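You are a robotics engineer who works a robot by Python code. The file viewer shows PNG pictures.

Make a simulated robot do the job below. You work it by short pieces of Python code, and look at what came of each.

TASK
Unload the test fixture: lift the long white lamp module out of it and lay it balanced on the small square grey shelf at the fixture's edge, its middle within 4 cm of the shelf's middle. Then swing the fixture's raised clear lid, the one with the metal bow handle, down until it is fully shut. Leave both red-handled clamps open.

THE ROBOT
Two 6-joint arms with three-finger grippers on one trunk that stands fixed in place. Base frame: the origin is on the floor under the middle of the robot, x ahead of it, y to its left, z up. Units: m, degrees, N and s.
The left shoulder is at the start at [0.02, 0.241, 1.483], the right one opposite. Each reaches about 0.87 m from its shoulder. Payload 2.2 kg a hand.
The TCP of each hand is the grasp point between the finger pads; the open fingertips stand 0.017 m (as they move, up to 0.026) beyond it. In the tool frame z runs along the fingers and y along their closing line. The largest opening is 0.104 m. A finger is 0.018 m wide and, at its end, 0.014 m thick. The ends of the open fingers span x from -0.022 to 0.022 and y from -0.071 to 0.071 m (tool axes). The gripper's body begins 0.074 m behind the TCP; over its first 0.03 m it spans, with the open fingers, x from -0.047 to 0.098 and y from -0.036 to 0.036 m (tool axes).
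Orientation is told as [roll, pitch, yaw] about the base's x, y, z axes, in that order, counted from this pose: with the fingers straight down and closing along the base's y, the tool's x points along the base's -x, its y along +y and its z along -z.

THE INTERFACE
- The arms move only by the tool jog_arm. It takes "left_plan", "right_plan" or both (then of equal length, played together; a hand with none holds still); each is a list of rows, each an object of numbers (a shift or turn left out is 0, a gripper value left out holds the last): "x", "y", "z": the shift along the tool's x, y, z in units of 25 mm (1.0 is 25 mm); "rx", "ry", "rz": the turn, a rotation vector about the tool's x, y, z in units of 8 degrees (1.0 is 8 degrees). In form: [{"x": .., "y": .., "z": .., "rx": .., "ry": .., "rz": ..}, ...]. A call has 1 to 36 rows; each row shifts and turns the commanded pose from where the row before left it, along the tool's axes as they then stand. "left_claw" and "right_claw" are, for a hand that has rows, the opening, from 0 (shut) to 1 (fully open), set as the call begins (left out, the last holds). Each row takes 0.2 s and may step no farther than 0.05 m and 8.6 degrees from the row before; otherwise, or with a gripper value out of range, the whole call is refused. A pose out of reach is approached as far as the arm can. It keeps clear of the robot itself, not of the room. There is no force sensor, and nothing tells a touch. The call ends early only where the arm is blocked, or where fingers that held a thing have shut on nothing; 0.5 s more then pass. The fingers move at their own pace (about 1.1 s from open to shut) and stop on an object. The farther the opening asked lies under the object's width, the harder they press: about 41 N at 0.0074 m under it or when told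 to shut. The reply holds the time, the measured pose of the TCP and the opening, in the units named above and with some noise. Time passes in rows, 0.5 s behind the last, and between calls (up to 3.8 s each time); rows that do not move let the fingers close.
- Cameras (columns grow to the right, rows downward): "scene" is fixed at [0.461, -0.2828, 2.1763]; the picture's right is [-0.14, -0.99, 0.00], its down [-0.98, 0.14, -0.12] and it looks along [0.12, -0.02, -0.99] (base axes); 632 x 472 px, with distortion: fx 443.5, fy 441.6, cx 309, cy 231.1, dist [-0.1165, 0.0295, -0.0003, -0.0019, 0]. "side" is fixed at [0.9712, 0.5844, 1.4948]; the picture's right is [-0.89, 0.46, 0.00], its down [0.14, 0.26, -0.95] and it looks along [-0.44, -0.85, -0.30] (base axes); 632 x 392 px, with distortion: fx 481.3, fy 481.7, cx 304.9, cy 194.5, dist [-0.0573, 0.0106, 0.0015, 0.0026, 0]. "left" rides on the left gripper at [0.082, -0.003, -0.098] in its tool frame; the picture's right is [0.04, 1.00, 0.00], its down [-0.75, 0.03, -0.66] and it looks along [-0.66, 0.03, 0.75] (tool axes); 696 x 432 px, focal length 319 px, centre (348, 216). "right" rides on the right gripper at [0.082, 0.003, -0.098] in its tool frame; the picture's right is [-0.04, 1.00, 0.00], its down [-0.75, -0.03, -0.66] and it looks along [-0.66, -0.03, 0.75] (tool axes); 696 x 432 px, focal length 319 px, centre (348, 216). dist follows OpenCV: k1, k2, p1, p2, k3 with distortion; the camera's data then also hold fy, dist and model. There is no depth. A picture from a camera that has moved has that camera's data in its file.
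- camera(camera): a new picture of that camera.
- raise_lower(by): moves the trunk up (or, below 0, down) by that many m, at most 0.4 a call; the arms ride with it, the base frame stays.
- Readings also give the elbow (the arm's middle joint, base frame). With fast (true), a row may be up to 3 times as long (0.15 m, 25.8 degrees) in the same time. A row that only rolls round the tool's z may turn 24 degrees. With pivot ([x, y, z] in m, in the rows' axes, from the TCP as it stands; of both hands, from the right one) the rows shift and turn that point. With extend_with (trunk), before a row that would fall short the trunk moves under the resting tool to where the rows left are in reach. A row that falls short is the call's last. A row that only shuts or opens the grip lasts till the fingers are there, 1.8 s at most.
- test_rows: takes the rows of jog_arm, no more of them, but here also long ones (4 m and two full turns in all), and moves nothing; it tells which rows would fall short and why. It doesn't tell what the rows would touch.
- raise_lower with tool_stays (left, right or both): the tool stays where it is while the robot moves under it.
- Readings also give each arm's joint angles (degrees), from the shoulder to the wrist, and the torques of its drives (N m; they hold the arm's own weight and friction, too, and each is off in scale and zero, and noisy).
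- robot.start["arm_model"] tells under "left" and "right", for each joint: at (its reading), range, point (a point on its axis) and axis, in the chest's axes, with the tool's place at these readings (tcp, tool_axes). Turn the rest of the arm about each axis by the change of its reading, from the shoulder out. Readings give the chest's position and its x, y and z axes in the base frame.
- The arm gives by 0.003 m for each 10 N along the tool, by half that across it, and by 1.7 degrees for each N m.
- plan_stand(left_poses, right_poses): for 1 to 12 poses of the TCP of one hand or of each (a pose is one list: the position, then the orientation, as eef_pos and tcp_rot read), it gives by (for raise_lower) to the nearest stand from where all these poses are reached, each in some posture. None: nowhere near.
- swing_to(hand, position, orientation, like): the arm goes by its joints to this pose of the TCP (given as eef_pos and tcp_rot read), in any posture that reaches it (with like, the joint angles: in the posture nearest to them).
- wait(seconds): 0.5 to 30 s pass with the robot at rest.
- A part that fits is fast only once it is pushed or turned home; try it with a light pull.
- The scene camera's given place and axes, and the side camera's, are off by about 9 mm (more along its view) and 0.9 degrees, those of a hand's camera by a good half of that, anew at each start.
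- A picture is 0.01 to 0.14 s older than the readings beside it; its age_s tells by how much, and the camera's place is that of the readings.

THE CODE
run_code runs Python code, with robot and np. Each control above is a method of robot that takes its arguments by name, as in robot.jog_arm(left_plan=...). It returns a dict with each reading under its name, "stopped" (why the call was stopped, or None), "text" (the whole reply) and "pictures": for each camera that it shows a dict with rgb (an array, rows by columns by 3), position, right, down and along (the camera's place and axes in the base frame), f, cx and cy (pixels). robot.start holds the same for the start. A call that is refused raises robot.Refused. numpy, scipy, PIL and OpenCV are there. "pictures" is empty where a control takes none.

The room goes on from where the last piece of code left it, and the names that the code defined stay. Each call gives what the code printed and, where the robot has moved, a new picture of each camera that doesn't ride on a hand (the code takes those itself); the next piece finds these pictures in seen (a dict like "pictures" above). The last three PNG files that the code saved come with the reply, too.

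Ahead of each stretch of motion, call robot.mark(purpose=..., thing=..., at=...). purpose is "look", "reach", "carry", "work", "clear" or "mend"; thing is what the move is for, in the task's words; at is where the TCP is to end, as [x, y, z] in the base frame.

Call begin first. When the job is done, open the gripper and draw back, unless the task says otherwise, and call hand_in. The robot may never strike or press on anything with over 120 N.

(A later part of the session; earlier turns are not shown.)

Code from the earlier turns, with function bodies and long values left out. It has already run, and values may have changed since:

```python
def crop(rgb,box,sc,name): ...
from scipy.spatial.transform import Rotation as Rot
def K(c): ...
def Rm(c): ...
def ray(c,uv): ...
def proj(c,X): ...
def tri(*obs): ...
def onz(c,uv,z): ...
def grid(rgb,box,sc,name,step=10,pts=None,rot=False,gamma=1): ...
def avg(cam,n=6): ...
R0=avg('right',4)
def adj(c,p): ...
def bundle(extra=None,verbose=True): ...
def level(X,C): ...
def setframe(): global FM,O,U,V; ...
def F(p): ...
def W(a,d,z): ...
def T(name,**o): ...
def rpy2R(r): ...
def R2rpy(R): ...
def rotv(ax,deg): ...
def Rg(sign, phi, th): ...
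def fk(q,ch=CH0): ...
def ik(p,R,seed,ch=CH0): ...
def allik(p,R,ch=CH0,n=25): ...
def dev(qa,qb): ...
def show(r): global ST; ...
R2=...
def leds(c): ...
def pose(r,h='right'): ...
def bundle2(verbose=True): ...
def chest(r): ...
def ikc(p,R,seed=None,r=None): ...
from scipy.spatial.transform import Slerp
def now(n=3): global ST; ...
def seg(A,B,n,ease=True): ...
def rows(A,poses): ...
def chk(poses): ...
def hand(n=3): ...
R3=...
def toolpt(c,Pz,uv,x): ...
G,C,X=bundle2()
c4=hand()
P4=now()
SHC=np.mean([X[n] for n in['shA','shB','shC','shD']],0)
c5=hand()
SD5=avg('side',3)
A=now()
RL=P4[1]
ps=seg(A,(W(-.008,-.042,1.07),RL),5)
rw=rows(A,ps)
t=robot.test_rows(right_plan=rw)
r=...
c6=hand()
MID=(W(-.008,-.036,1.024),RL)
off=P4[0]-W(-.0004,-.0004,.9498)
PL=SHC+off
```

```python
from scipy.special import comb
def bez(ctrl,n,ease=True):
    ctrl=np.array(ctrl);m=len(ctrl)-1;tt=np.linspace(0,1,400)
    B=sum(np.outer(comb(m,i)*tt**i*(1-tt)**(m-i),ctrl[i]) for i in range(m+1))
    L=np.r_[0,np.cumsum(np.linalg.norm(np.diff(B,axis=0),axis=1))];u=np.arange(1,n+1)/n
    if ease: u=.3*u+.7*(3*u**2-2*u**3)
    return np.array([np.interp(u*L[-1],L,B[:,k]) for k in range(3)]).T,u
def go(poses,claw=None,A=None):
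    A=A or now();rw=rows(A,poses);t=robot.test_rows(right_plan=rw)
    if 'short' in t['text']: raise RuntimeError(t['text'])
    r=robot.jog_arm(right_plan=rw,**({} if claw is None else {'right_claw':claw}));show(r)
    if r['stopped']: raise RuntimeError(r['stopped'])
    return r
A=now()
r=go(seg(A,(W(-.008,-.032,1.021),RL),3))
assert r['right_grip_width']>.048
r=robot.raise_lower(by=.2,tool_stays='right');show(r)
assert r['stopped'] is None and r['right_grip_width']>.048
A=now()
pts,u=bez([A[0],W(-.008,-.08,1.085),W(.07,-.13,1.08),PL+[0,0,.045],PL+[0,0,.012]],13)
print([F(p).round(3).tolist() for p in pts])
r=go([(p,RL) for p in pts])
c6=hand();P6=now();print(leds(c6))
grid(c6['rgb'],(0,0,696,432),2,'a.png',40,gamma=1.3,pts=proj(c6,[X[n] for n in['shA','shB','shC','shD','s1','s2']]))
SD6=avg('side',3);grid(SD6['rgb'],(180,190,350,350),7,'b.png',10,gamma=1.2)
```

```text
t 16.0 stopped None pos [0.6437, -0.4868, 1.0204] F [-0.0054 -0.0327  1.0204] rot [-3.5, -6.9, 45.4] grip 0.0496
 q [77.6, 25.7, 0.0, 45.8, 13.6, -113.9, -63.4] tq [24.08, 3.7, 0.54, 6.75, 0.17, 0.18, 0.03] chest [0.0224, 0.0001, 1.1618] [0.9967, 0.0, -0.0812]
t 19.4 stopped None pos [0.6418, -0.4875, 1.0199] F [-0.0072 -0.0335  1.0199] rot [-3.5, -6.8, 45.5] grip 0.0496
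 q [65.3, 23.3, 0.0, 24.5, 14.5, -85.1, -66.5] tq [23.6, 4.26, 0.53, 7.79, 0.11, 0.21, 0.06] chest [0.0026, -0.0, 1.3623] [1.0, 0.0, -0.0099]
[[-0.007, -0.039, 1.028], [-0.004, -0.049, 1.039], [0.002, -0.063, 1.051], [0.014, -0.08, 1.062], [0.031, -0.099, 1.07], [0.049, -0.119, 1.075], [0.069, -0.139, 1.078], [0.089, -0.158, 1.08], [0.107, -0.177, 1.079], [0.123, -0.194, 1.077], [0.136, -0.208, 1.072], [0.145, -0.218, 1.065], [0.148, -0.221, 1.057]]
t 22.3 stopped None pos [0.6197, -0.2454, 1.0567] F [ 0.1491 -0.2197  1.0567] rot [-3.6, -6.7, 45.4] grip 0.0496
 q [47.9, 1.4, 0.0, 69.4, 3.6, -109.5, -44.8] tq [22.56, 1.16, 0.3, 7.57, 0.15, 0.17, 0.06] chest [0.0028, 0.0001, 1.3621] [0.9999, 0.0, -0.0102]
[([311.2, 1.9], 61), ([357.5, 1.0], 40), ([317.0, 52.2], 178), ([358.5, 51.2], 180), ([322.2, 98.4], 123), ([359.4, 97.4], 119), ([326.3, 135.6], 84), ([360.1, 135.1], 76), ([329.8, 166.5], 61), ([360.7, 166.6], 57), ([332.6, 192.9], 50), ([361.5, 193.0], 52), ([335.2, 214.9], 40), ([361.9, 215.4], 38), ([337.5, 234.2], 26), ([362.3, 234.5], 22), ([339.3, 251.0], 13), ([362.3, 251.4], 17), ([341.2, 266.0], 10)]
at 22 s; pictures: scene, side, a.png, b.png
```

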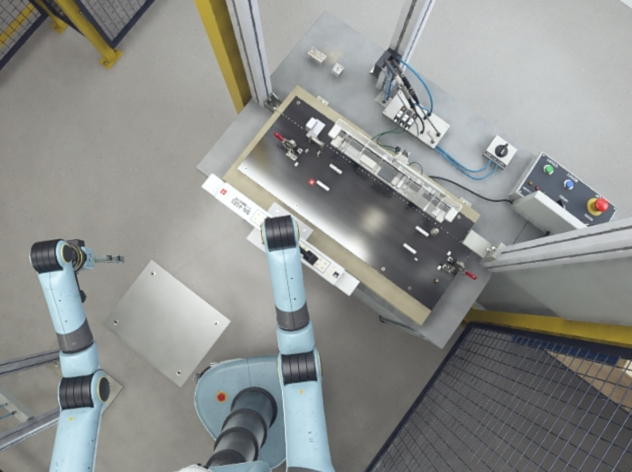

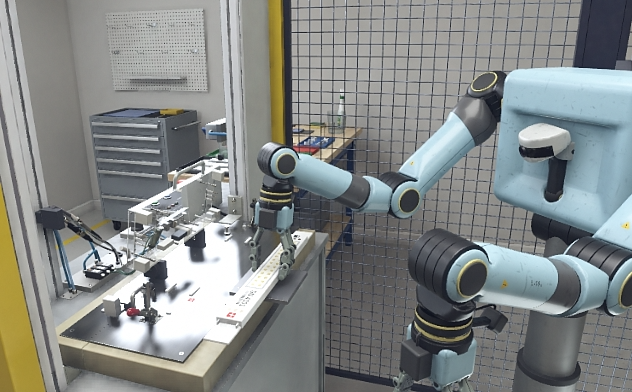

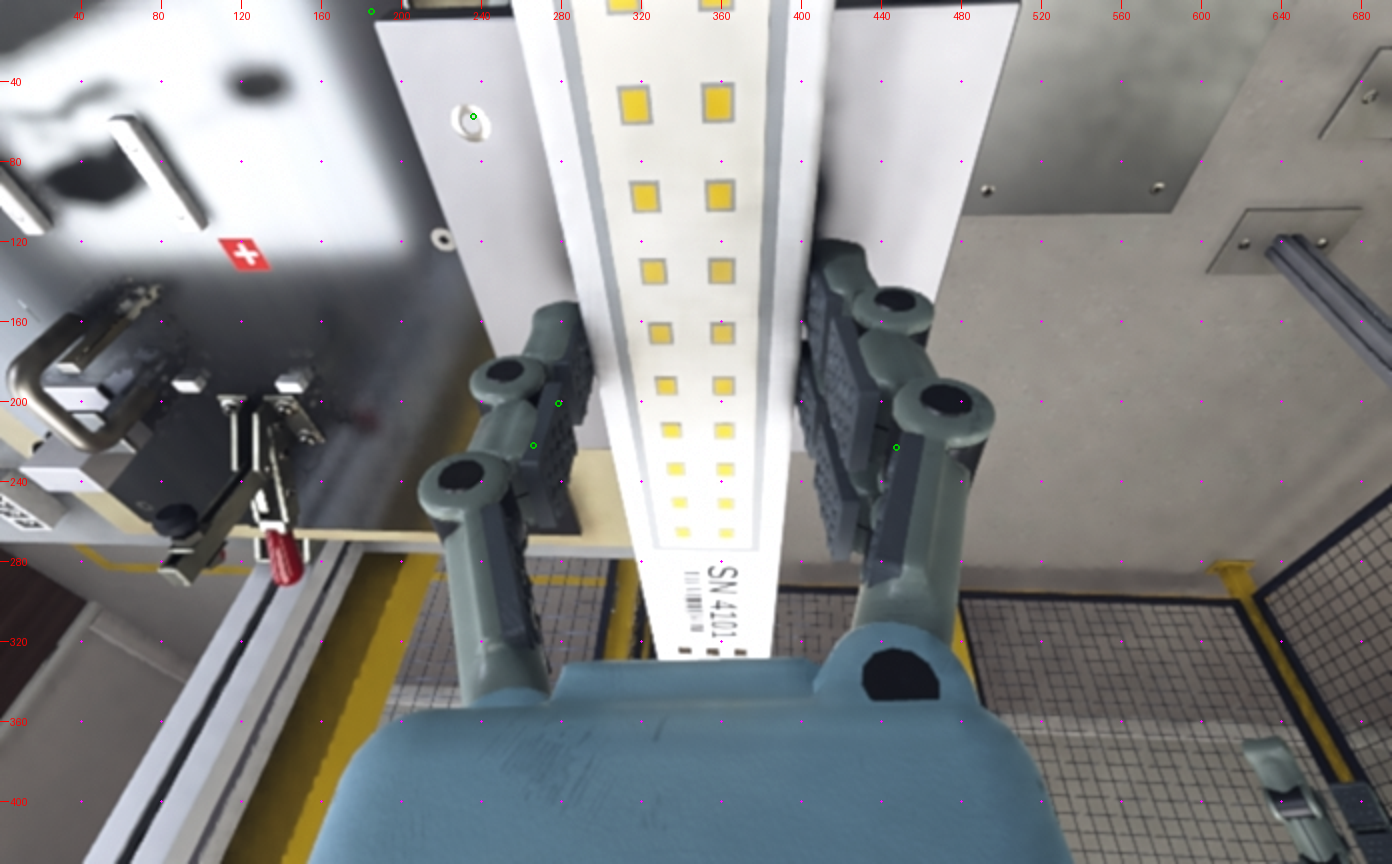

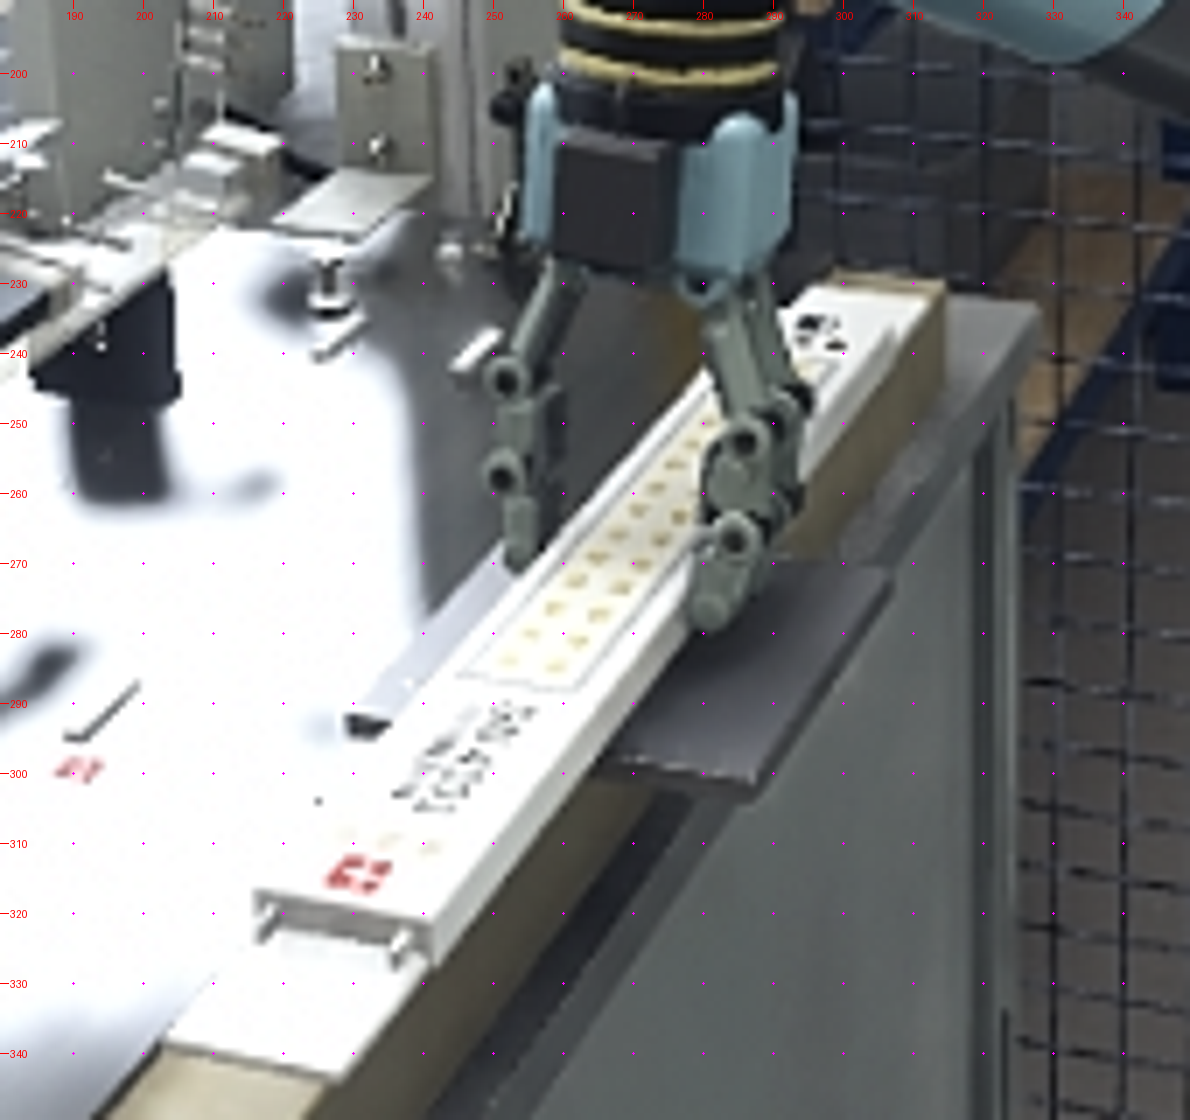

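```python
A=now()
r=go(seg(A,(W(.149,-.2203,1.0432),RL),4))
c7=hand();P7=now();print(leds(c7))
grid(c7['rgb'],(0,0,696,432),2,'a.png',40,gamma=1.3)
SD7=avg('side',3);grid(SD7['rgb'],(180,190,350,350),7,'b.png',10,gamma=1.2)
```

```text
t 23.3 stopped None pos [0.6194, -0.2447, 1.0451] F [ 0.1494 -0.2204  1.0451] rot [-3.5, -6.8, 45.5] grip 0.0496
 q [47.0, 1.4, 0.0, 69.0, 3.6, -108.2, -44.9] tq [19.89, 0.79, 0.56, 6.06, 0.24, 0.12, 0.1] chest [0.0026, 0.0002, 1.3622] [1.0, 0.0, -0.0099]
[([311.1, 1.9], 62), ([357.5, 1.0], 40), ([317.0, 52.2], 179), ([358.5, 51.1], 179), ([322.2, 98.4], 123), ([359.3, 97.5], 121), ([326.3, 135.5], 85), ([360.1, 135.2], 77), ([329.8, 166.5], 61), ([360.7, 166.7], 60), ([332.6, 192.9], 50), ([361.5, 193.0], 52), ([335.3, 214.9], 41), ([361.8, 215.4], 39), ([337.6, 234.1], 27), ([362.3, 234.5], 22), ([339.3, 251.0], 13), ([362.2, 251.5], 18), ([341.0, 266.0], 11)]
at 23 s; pictures: scene, side, a.png, b.png
```

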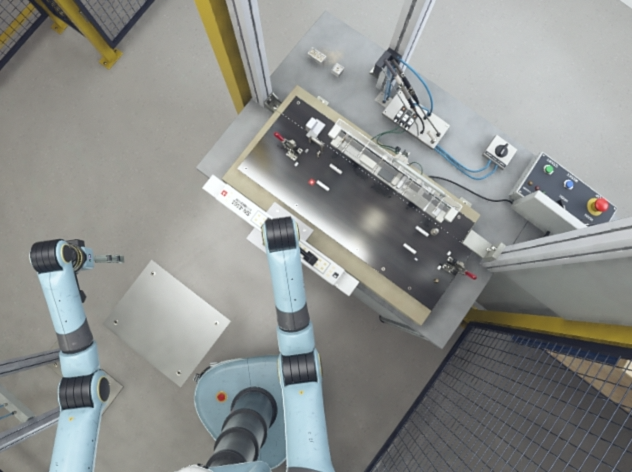

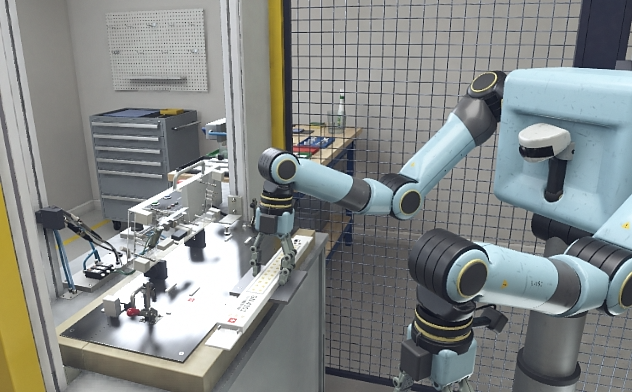

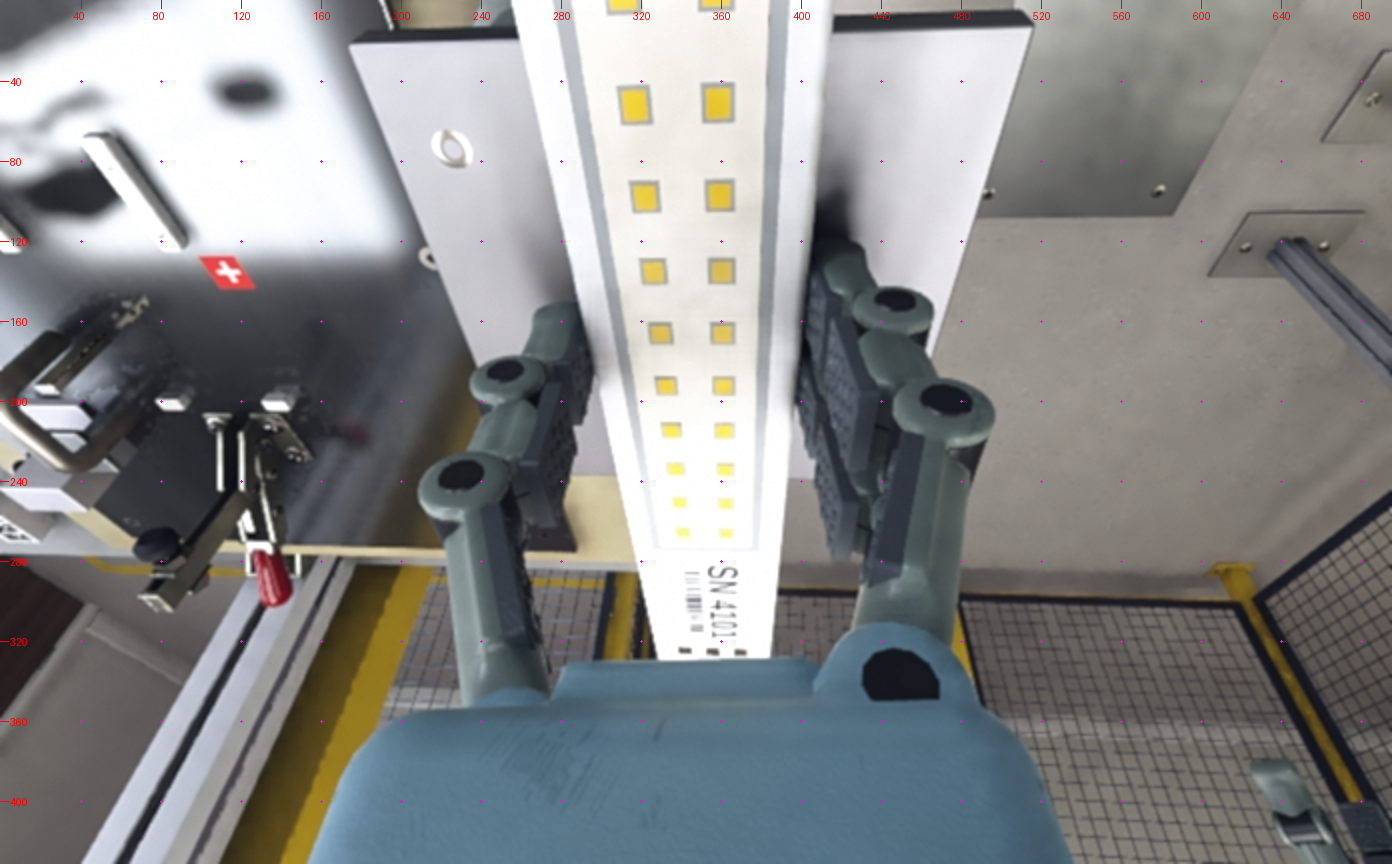

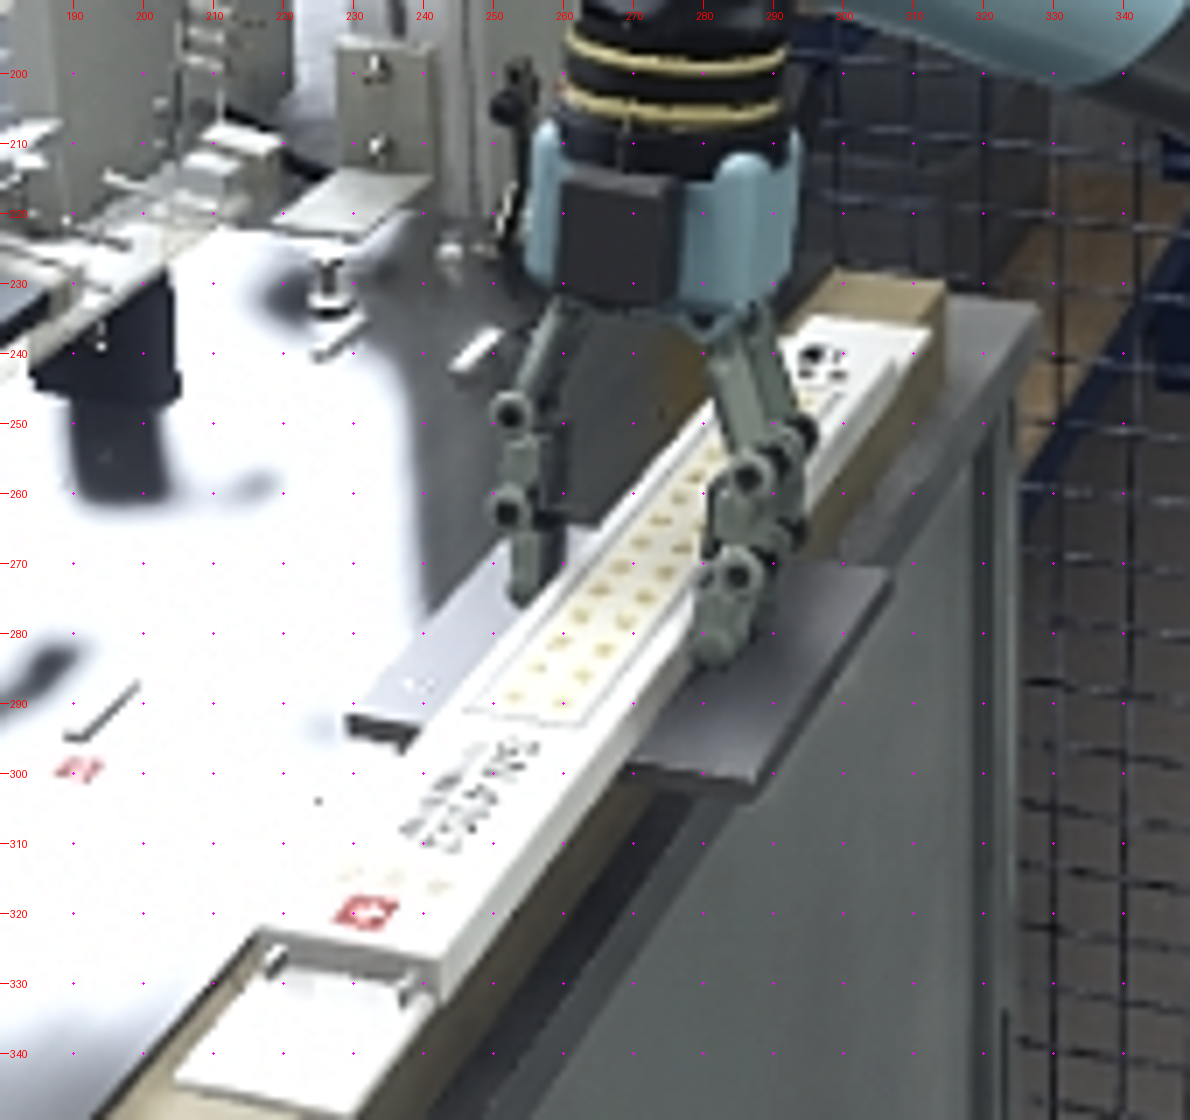

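```python
T('handle L corner',sc=(394.5,160),sd=(175,175.5),r0=(292.5,264),r1=(310,45))
T('handle L base',sd=(173.7,189),r0=(293.5,252),r1=(320,36))
T('handle R corner',sc=(443,194),sd=(202.3,162))
T('handle R base',sc=(440,195.5),sd=(202.7,173.5))
for n in ['lidTLb','bTLo','bTLi']: print(n,F(X[n]))
T('block BL outer',sc=(330,143),sd=(144.7,264.3),r0=(360.5,244))
T('block TR outer',sc=(450.3,221.3),sd=(223.3,171))
T('block BR outer',sc=(440.7,222),sd=(219.5,209.7),r0=(224,156))
def ona(c,uv,a):
    o,v=ray(c,uv);return F(o+v*(a-(o-O)@U)/(v@U))
print('left end face')
for nm,uv in dict(topback=(127.6,209),topfront=(134.3,210.5),botback=(126.3,268),botfront=(133.3,269.5),blkT_tf=(146.5,214.7),blkT_bf=(146.5,224),blkT_br=(134.5,222),blkB_tr=(133.7,261),blkB_tf=(144.7,264.3),blkB_bf=(145,272.3)).items(): print(nm,ona(C['sd'],uv,.1945))
grid(SD7['rgb'],(115,200,215,295),13,'a.png',5,gamma=.6)
grid(R2['rgb'],(180,130,300,310),7,'b.png',10,gamma=.45)
grid(R3['rgb'],(0,0,220,200),6,'c.png',20,gamma=.6)
```

```text
handle L corner [0.0242 0.0705 1.1807] [ 0.738 -0.538  1.181] [array([ 0.6, -0.3]), array([0.1, 0.1]), array([-0.1,  0.5]), array([1.9, 0.4])]
handle L base [0.0263 0.0774 1.1469] [ 0.744 -0.542  1.147] [array([-0.3,  0.1]), array([-0.1,  1. ]), array([ 1.8, -1.4])]
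handle R corner [-0.1125  0.071   1.1809] [ 0.642 -0.636  1.181] [array([ 0. , -0.2]), array([0.2, 0. ])]
handle R base [-0.1131  0.0742  1.1491] [ 0.644 -0.638  1.149] [array([-0.1,  0.3]), array([-0.3, -0.1])]
lidTLb [0.1945 0.0848 1.1533]
bTLo [0.1937 0.0389 1.1446]
bTLi [0.1756 0.0388 1.1449]
block BL outer [0.1945 0.0594 1.0279] [ 0.85  -0.41   1.028] [array([-0.2,  0. ]), array([-0.3, -0.3]), array([-0.1, -0.3])]
block TR outer [-0.1689  0.0399  1.1434] [ 0.58  -0.654  1.143] [array([ 0. , -0.1]), array([0.1, 0. ])]
block BR outer [-0.1685  0.0601  1.0279] [ 0.595 -0.668  1.028] [array([-0.3,  0. ]), array([-0.1, -0. ]), array([-0.4, -0.1])]
left end face
topback [0.1945 0.0844 1.153 ]
topfront [0.1945 0.0677 1.1513]
botback [0.1945 0.1094 1.0111]
botfront [0.1945 0.0909 1.0101]
blkT_tf [0.1945 0.0382 1.1448]
blkT_bf [0.1945 0.041  1.1236]
blkT_br [0.1945 0.071  1.125 ]
blkB_tr [0.1945 0.0867 1.0314]
blkB_tf [0.1945 0.0586 1.0274]
blkB_bf [0.1945 0.0606 1.0077]
at 23 s; pictures: a.png, b.png, c.png
```

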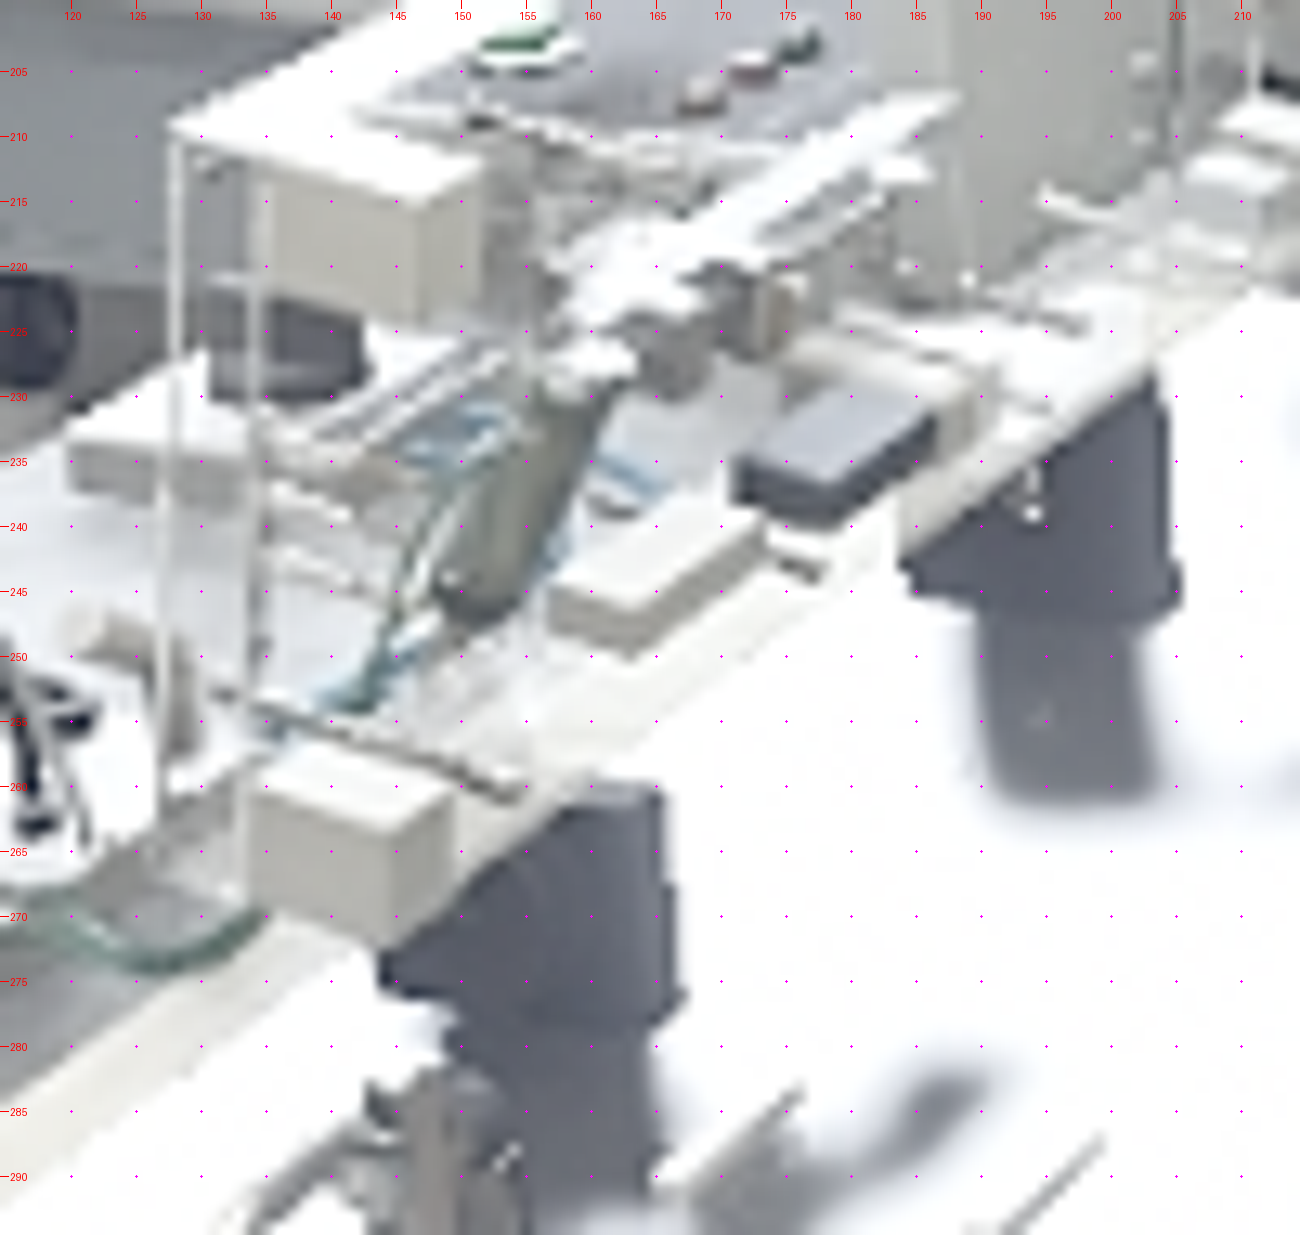

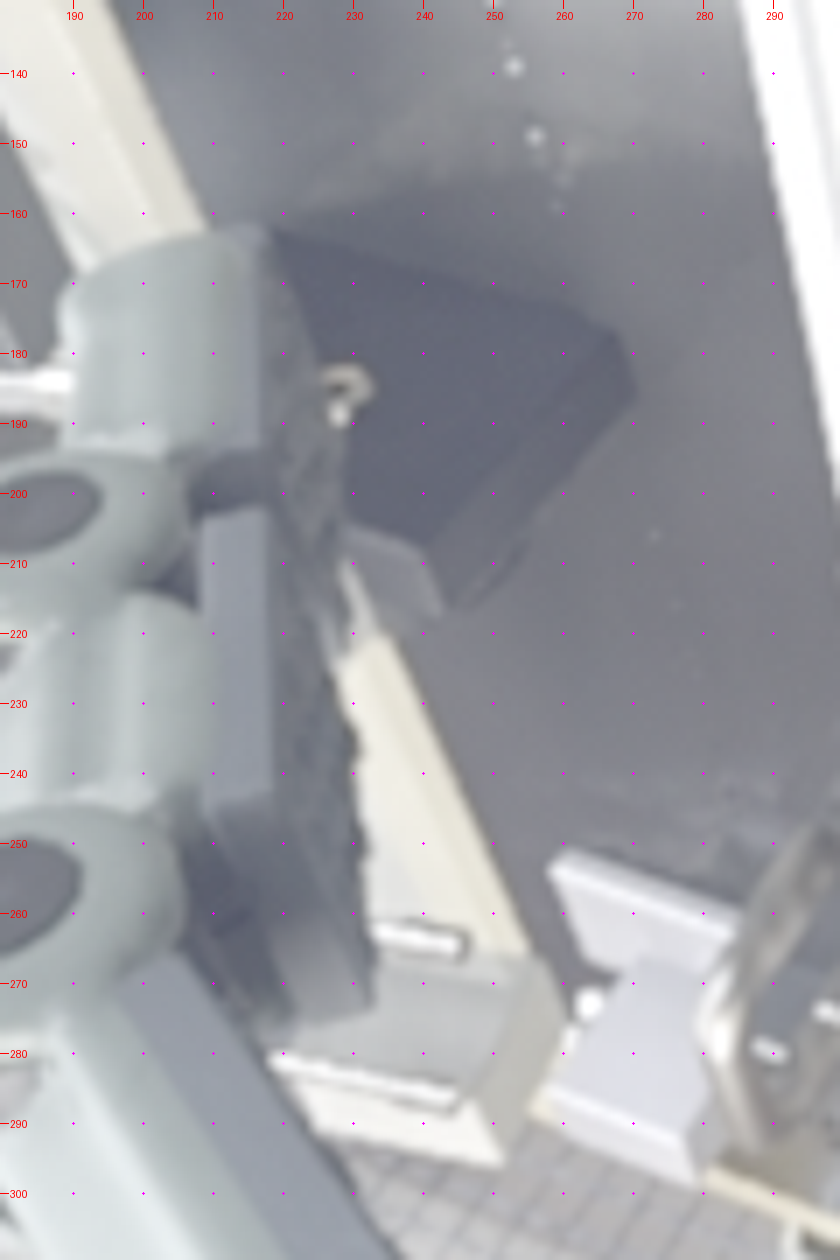

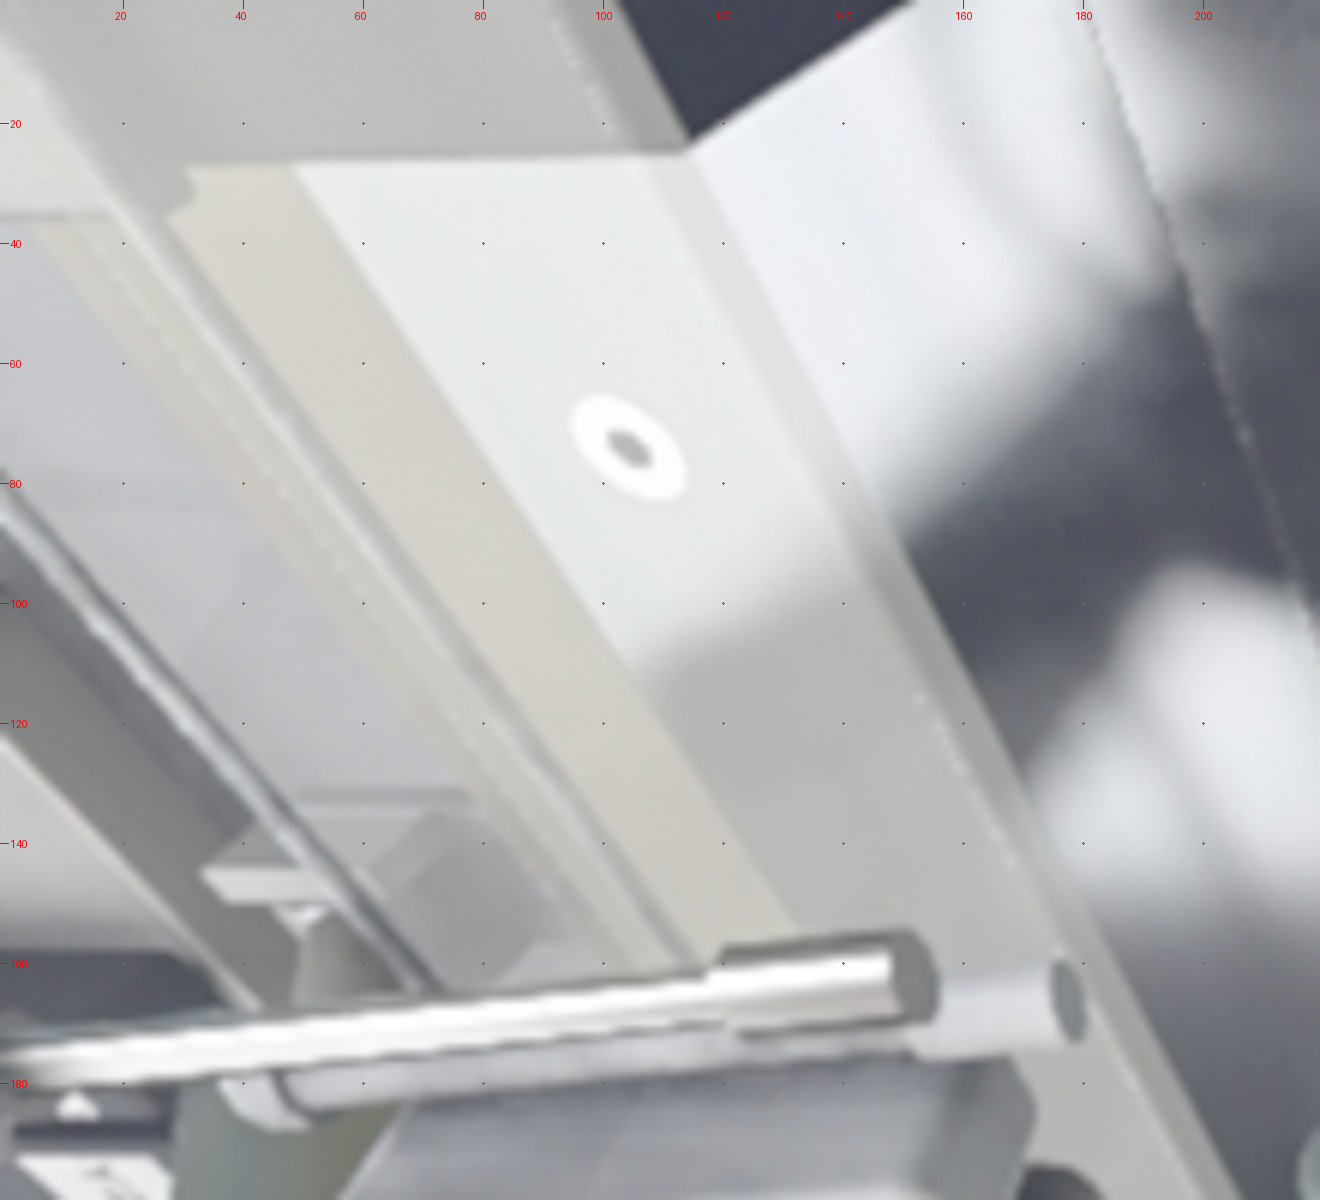

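```python
def line_dz(*obs):
    A=[];b=[]
    for c,uv in obs:
        o,v=ray(c,uv);o=(FM@(o-O))[1:];v=(FM@v)[1:];n=np.array([-v[1],v[0]])/np.linalg.norm(v);A.append(n);b.append(n@o)
    x=np.linalg.lstsq(np.array(A),np.array(b),rcond=None)[0];return x.round(4),(np.array(A)@x-b).round(4)
print(line_dz((C['sd'],(194,238)),(C['r2'],(228.5,185.5))))
for a in (.06,.07,.08,.09): print('r2 pin',ona(C['r2'],(228.5,185.5),a))
for a in (-.06,-.07,-.08,-.09,-.1): print('sd pin',ona(C['sd'],(194,238),a))
print('block base r2',F(onz(C['r2'],(267,177),.9498)),F(onz(C['r2'],(218,162),.9498)),F(onz(C['r2'],(270.5,186),.9498)))
print('block base sd R',F(onz(C['sd'],(184.7,245),.9498)),F(onz(C['sd'],(203,247.7),.9498)),F(onz(C['sd'],(205.5,246),.9498)))
print('block base sd L',F(onz(C['sd'],(143.7,276),.9498)),F(onz(C['sd'],(164,278.7),.9498)),F(onz(C['sd'],(167,277),.9498)))
print('bar',line_dz((C['sd'],(190,166.5)),(C['r1'],(305.5,15)),(C['sc'],(420,176.5)),(C['r0'],(262,250))))
grid(c4['rgb'],(0,0,300,360),4,'a.png',20,gamma=.5)
grid(R0['rgb'],(240,145,350,235),10,'b.png',10,gamma=.45)
```

```text
(array([0.1016, 0.9688]), array([-0., -0.]))
r2 pin [0.06   0.0528 1.0079]
r2 pin [0.07   0.0627 1.    ]
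r2 pin [0.08   0.0726 0.992 ]
r2 pin [0.09   0.0825 0.9841]
sd pin [-0.06    0.0851  0.9819]
sd pin [-0.07    0.0912  0.977 ]
sd pin [-0.08    0.0973  0.9722]
sd pin [-0.09    0.1035  0.9674]
sd pin [-0.1     0.1096  0.9625]
block base r2 [0.1037 0.0688 0.9498] [0.1018 0.1263 0.9498] [0.1149 0.0676 0.9498]
block base sd R [-0.075   0.1259  0.9498] [-0.0731  0.0676  0.9498] [-0.0853  0.0665  0.9498]
block base sd L [0.1167 0.1263 0.9498] [0.1143 0.0707 0.9498] [0.1047 0.0685 0.9498]
bar (array([0.0708, 1.1848]), array([-0.0003, -0.0002, -0.0001,  0.0006]))
at 23 s; pictures: a.png, b.png
```

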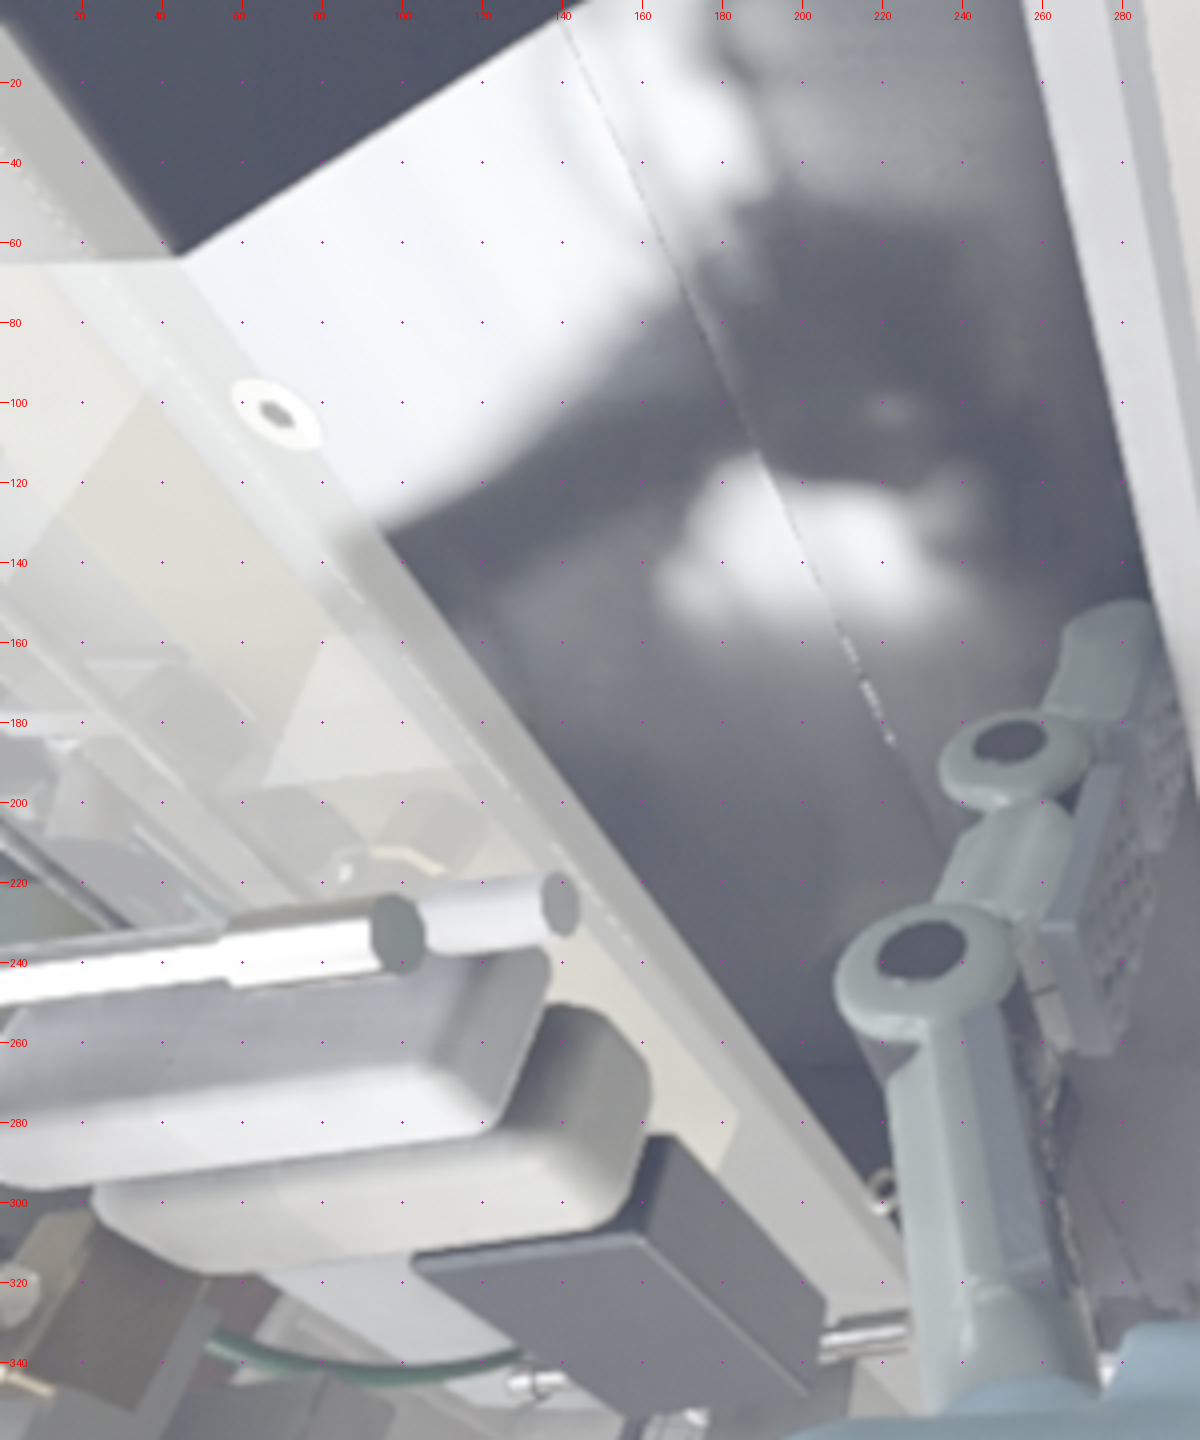

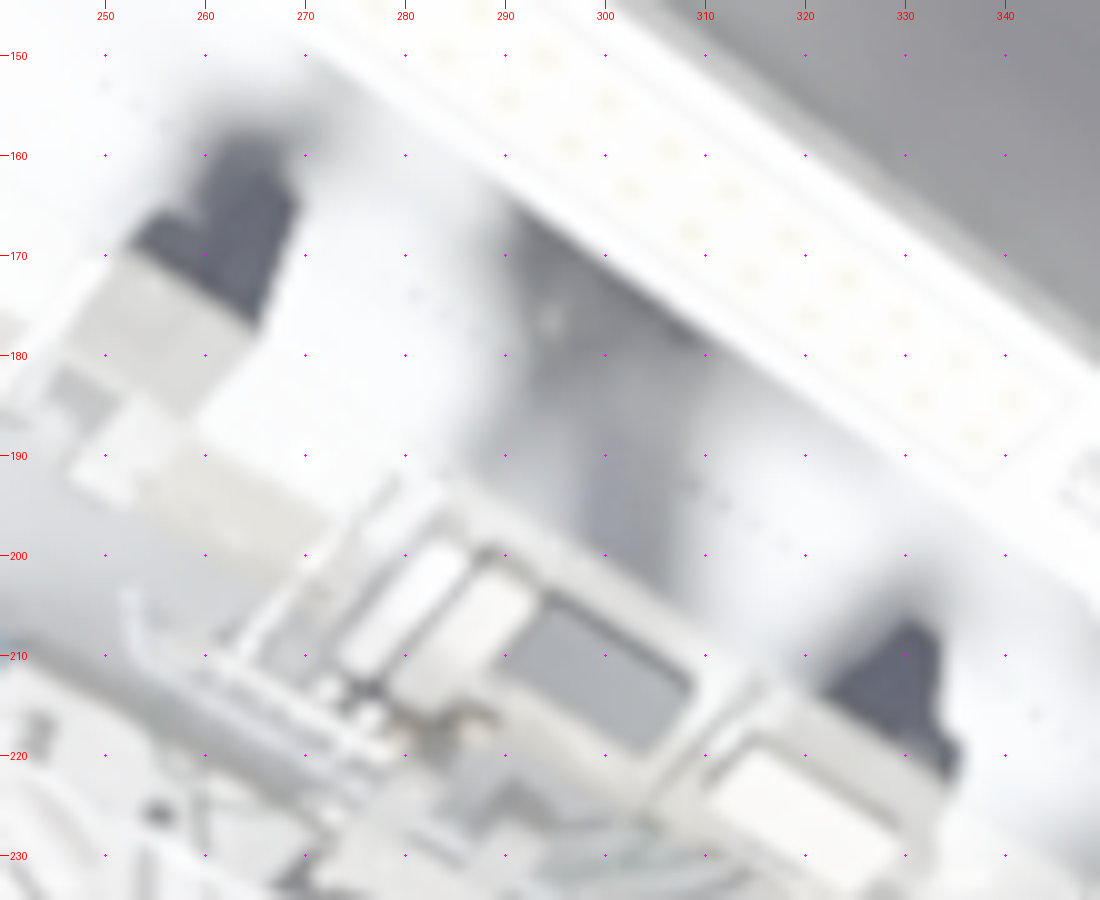

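```python
HD,HZ=.094,.975
BAR=np.array([.0708,1.1848]);AH=-.05
RH=Rg(-1,0,31)
PREH=(W(AH,*BAR)-.05*RH[:,2],RH)
A=now()
UP=(A[0]+[0,0,.035],A[1])
robot.mark(purpose='clear',thing='long white lamp module',at=UP[0].round(3).tolist())
r=robot.jog_arm(right_plan=[{}],right_claw=.65);show(r)
c8=hand();print(leds(c8))
A=now()
r=go(seg(A,UP,3))
c9=hand()
robot.mark(purpose='reach',thing="metal bow handle of the fixture's clear lid",at=(W(AH,*BAR)-.008*RH[:,2]).round(3).tolist())
A=now()
pts,u=bez([A[0],A[0]+[0,0,.05]+.03*V,PREH[0]-.05*RH[:,2]-.04*V,PREH[0]],13)
sl=Slerp([0,1],Rot.from_matrix([A[1],RH]))
ps=[(p,sl(min(1,1-(1-v)**1.6 if v<1 else 1)).as_matrix()) for p,v in zip(pts,u)];chk(ps)
r=go(ps)
c10=hand();P10=now()
grid(c9['rgb'],(0,0,696,432),2,'c.png',40,gamma=1.3)
grid(c10['rgb'],(0,0,696,432),2,'a.png',40,gamma=1.2,pts=proj(c10,[W(a,*BAR) for a in(-.09,-.07,-.05,-.03,-.01,.01)]+[X['lidTLb'],X['bTLo']]))
SD8=avg('side',3);grid(SD8['rgb'],(130,70,290,230),7,'b.png',10,gamma=1.)
```

```text
t 24.1 stopped None pos [0.6185, -0.2439, 1.0445] F [ 0.1493 -0.2216  1.0445] rot [-3.4, -6.7, 45.4] grip 0.068
 q [47.1, 1.4, 0.0, 68.6, 3.7, -108.0, -44.9] tq [19.91, 0.67, 0.44, 6.29, 0.14, -0.08, 0.06] chest [0.0025, 0.0002, 1.3621] [1.0, 0.0, -0.0099]
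[([312.5, 1.8], 64), ([359.0, 0.9], 37), ([360.0, 51.7], 190), ([318.0, 53.0], 177), ([323.2, 99.0], 129), ([360.7, 98.6], 120), ([327.1, 136.5], 82), ([361.1, 136.1], 76), ([330.6, 167.6], 61), ([361.7, 167.7], 60), ([333.5, 194.0], 52), ([362.5, 194.0], 52), ([336.0, 216.4], 38), ([362.7, 216.5], 42), ([338.0, 235.3], 26), ([362.8, 236.0], 29), ([340.0, 252.3], 18), ([363.0, 252.7], 18), ([341.5, 267.2], 10), ([363.5, 267.5], 12)]
t 25.1 stopped None pos [0.6189, -0.2443, 1.0794] F [ 0.1493 -0.221   1.0794] rot [-3.4, -6.8, 45.4] grip 0.068
 q [49.5, 1.6, 0.0, 70.5, 3.9, -112.3, -44.7] tq [22.26, 1.09, 0.53, 6.27, 0.06, 0.09, 0.03] chest [0.0025, 0.0003, 1.3621] [1.0, 0.0, -0.0099]
   [ 0.147  -0.2136  1.0901] [  51.    2.    0.   70.    3. -112.  -45.] 0.0
   [ 0.1387 -0.2008  1.105 ] [  52.    3.    0.   71.    1. -113.  -47.] 0.0
   [ 0.1249 -0.1838  1.1224] [  53.    4.    0.   73.   -0. -114.  -48.] 0.0
   [ 0.1069 -0.1634  1.141 ] [  53.    6.    0.   74.   -2. -114.  -51.] 0.0
   [ 0.0857 -0.1404  1.1601] [  54.    9.    0.   75.   -3. -114.  -53.] 0.0
   [ 0.0625 -0.1154  1.1788] [  56.   12.    0.   75.   -3. -113.  -56.] 0.0
   [ 0.0386 -0.0891  1.1962] [  57.   15.    0.   75.   -3. -111.  -58.] 0.0
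   [ 0.015  -0.0624  1.2116] [  58.   19.    0.   73.   -2. -109.  -60.] 0.0
   [-0.007  -0.0357  1.224 ] [  60.   22.    0.   70.   -2. -106.  -62.] 0.0
   [-0.0259 -0.01    1.2324] [  62.   24.    0.   66.   -1. -103.  -65.] 0.0
   [-0.0402  0.0136  1.2356] [ 65.  26.   0.  60.  -1. -99. -66.] 0.0
   [-0.0482  0.0331  1.2332] [ 67.  26.   0.  54.  -1. -95. -68.] 0.0
   [-0.05    0.045   1.2277] [ 69.  27.   0.  50.  -2. -91. -68.] 0.0
t 28.2 stopped None pos [0.6673, -0.5749, 1.2278] F [-0.0513  0.0461  1.2278] rot [-31.0, -0.3, 45.3] grip 0.068
 q [68.7, 26.9, 0.0, 50.5, -1.1, -91.5, -68.3] tq [22.32, 4.08, 0.65, 7.13, -0.41, 0.74, 0.11] chest [0.0025, 0.0002, 1.3621] [1.0, 0.0, -0.0099]
at 28 s; pictures: scene, side, c.png, a.png, b.png
```

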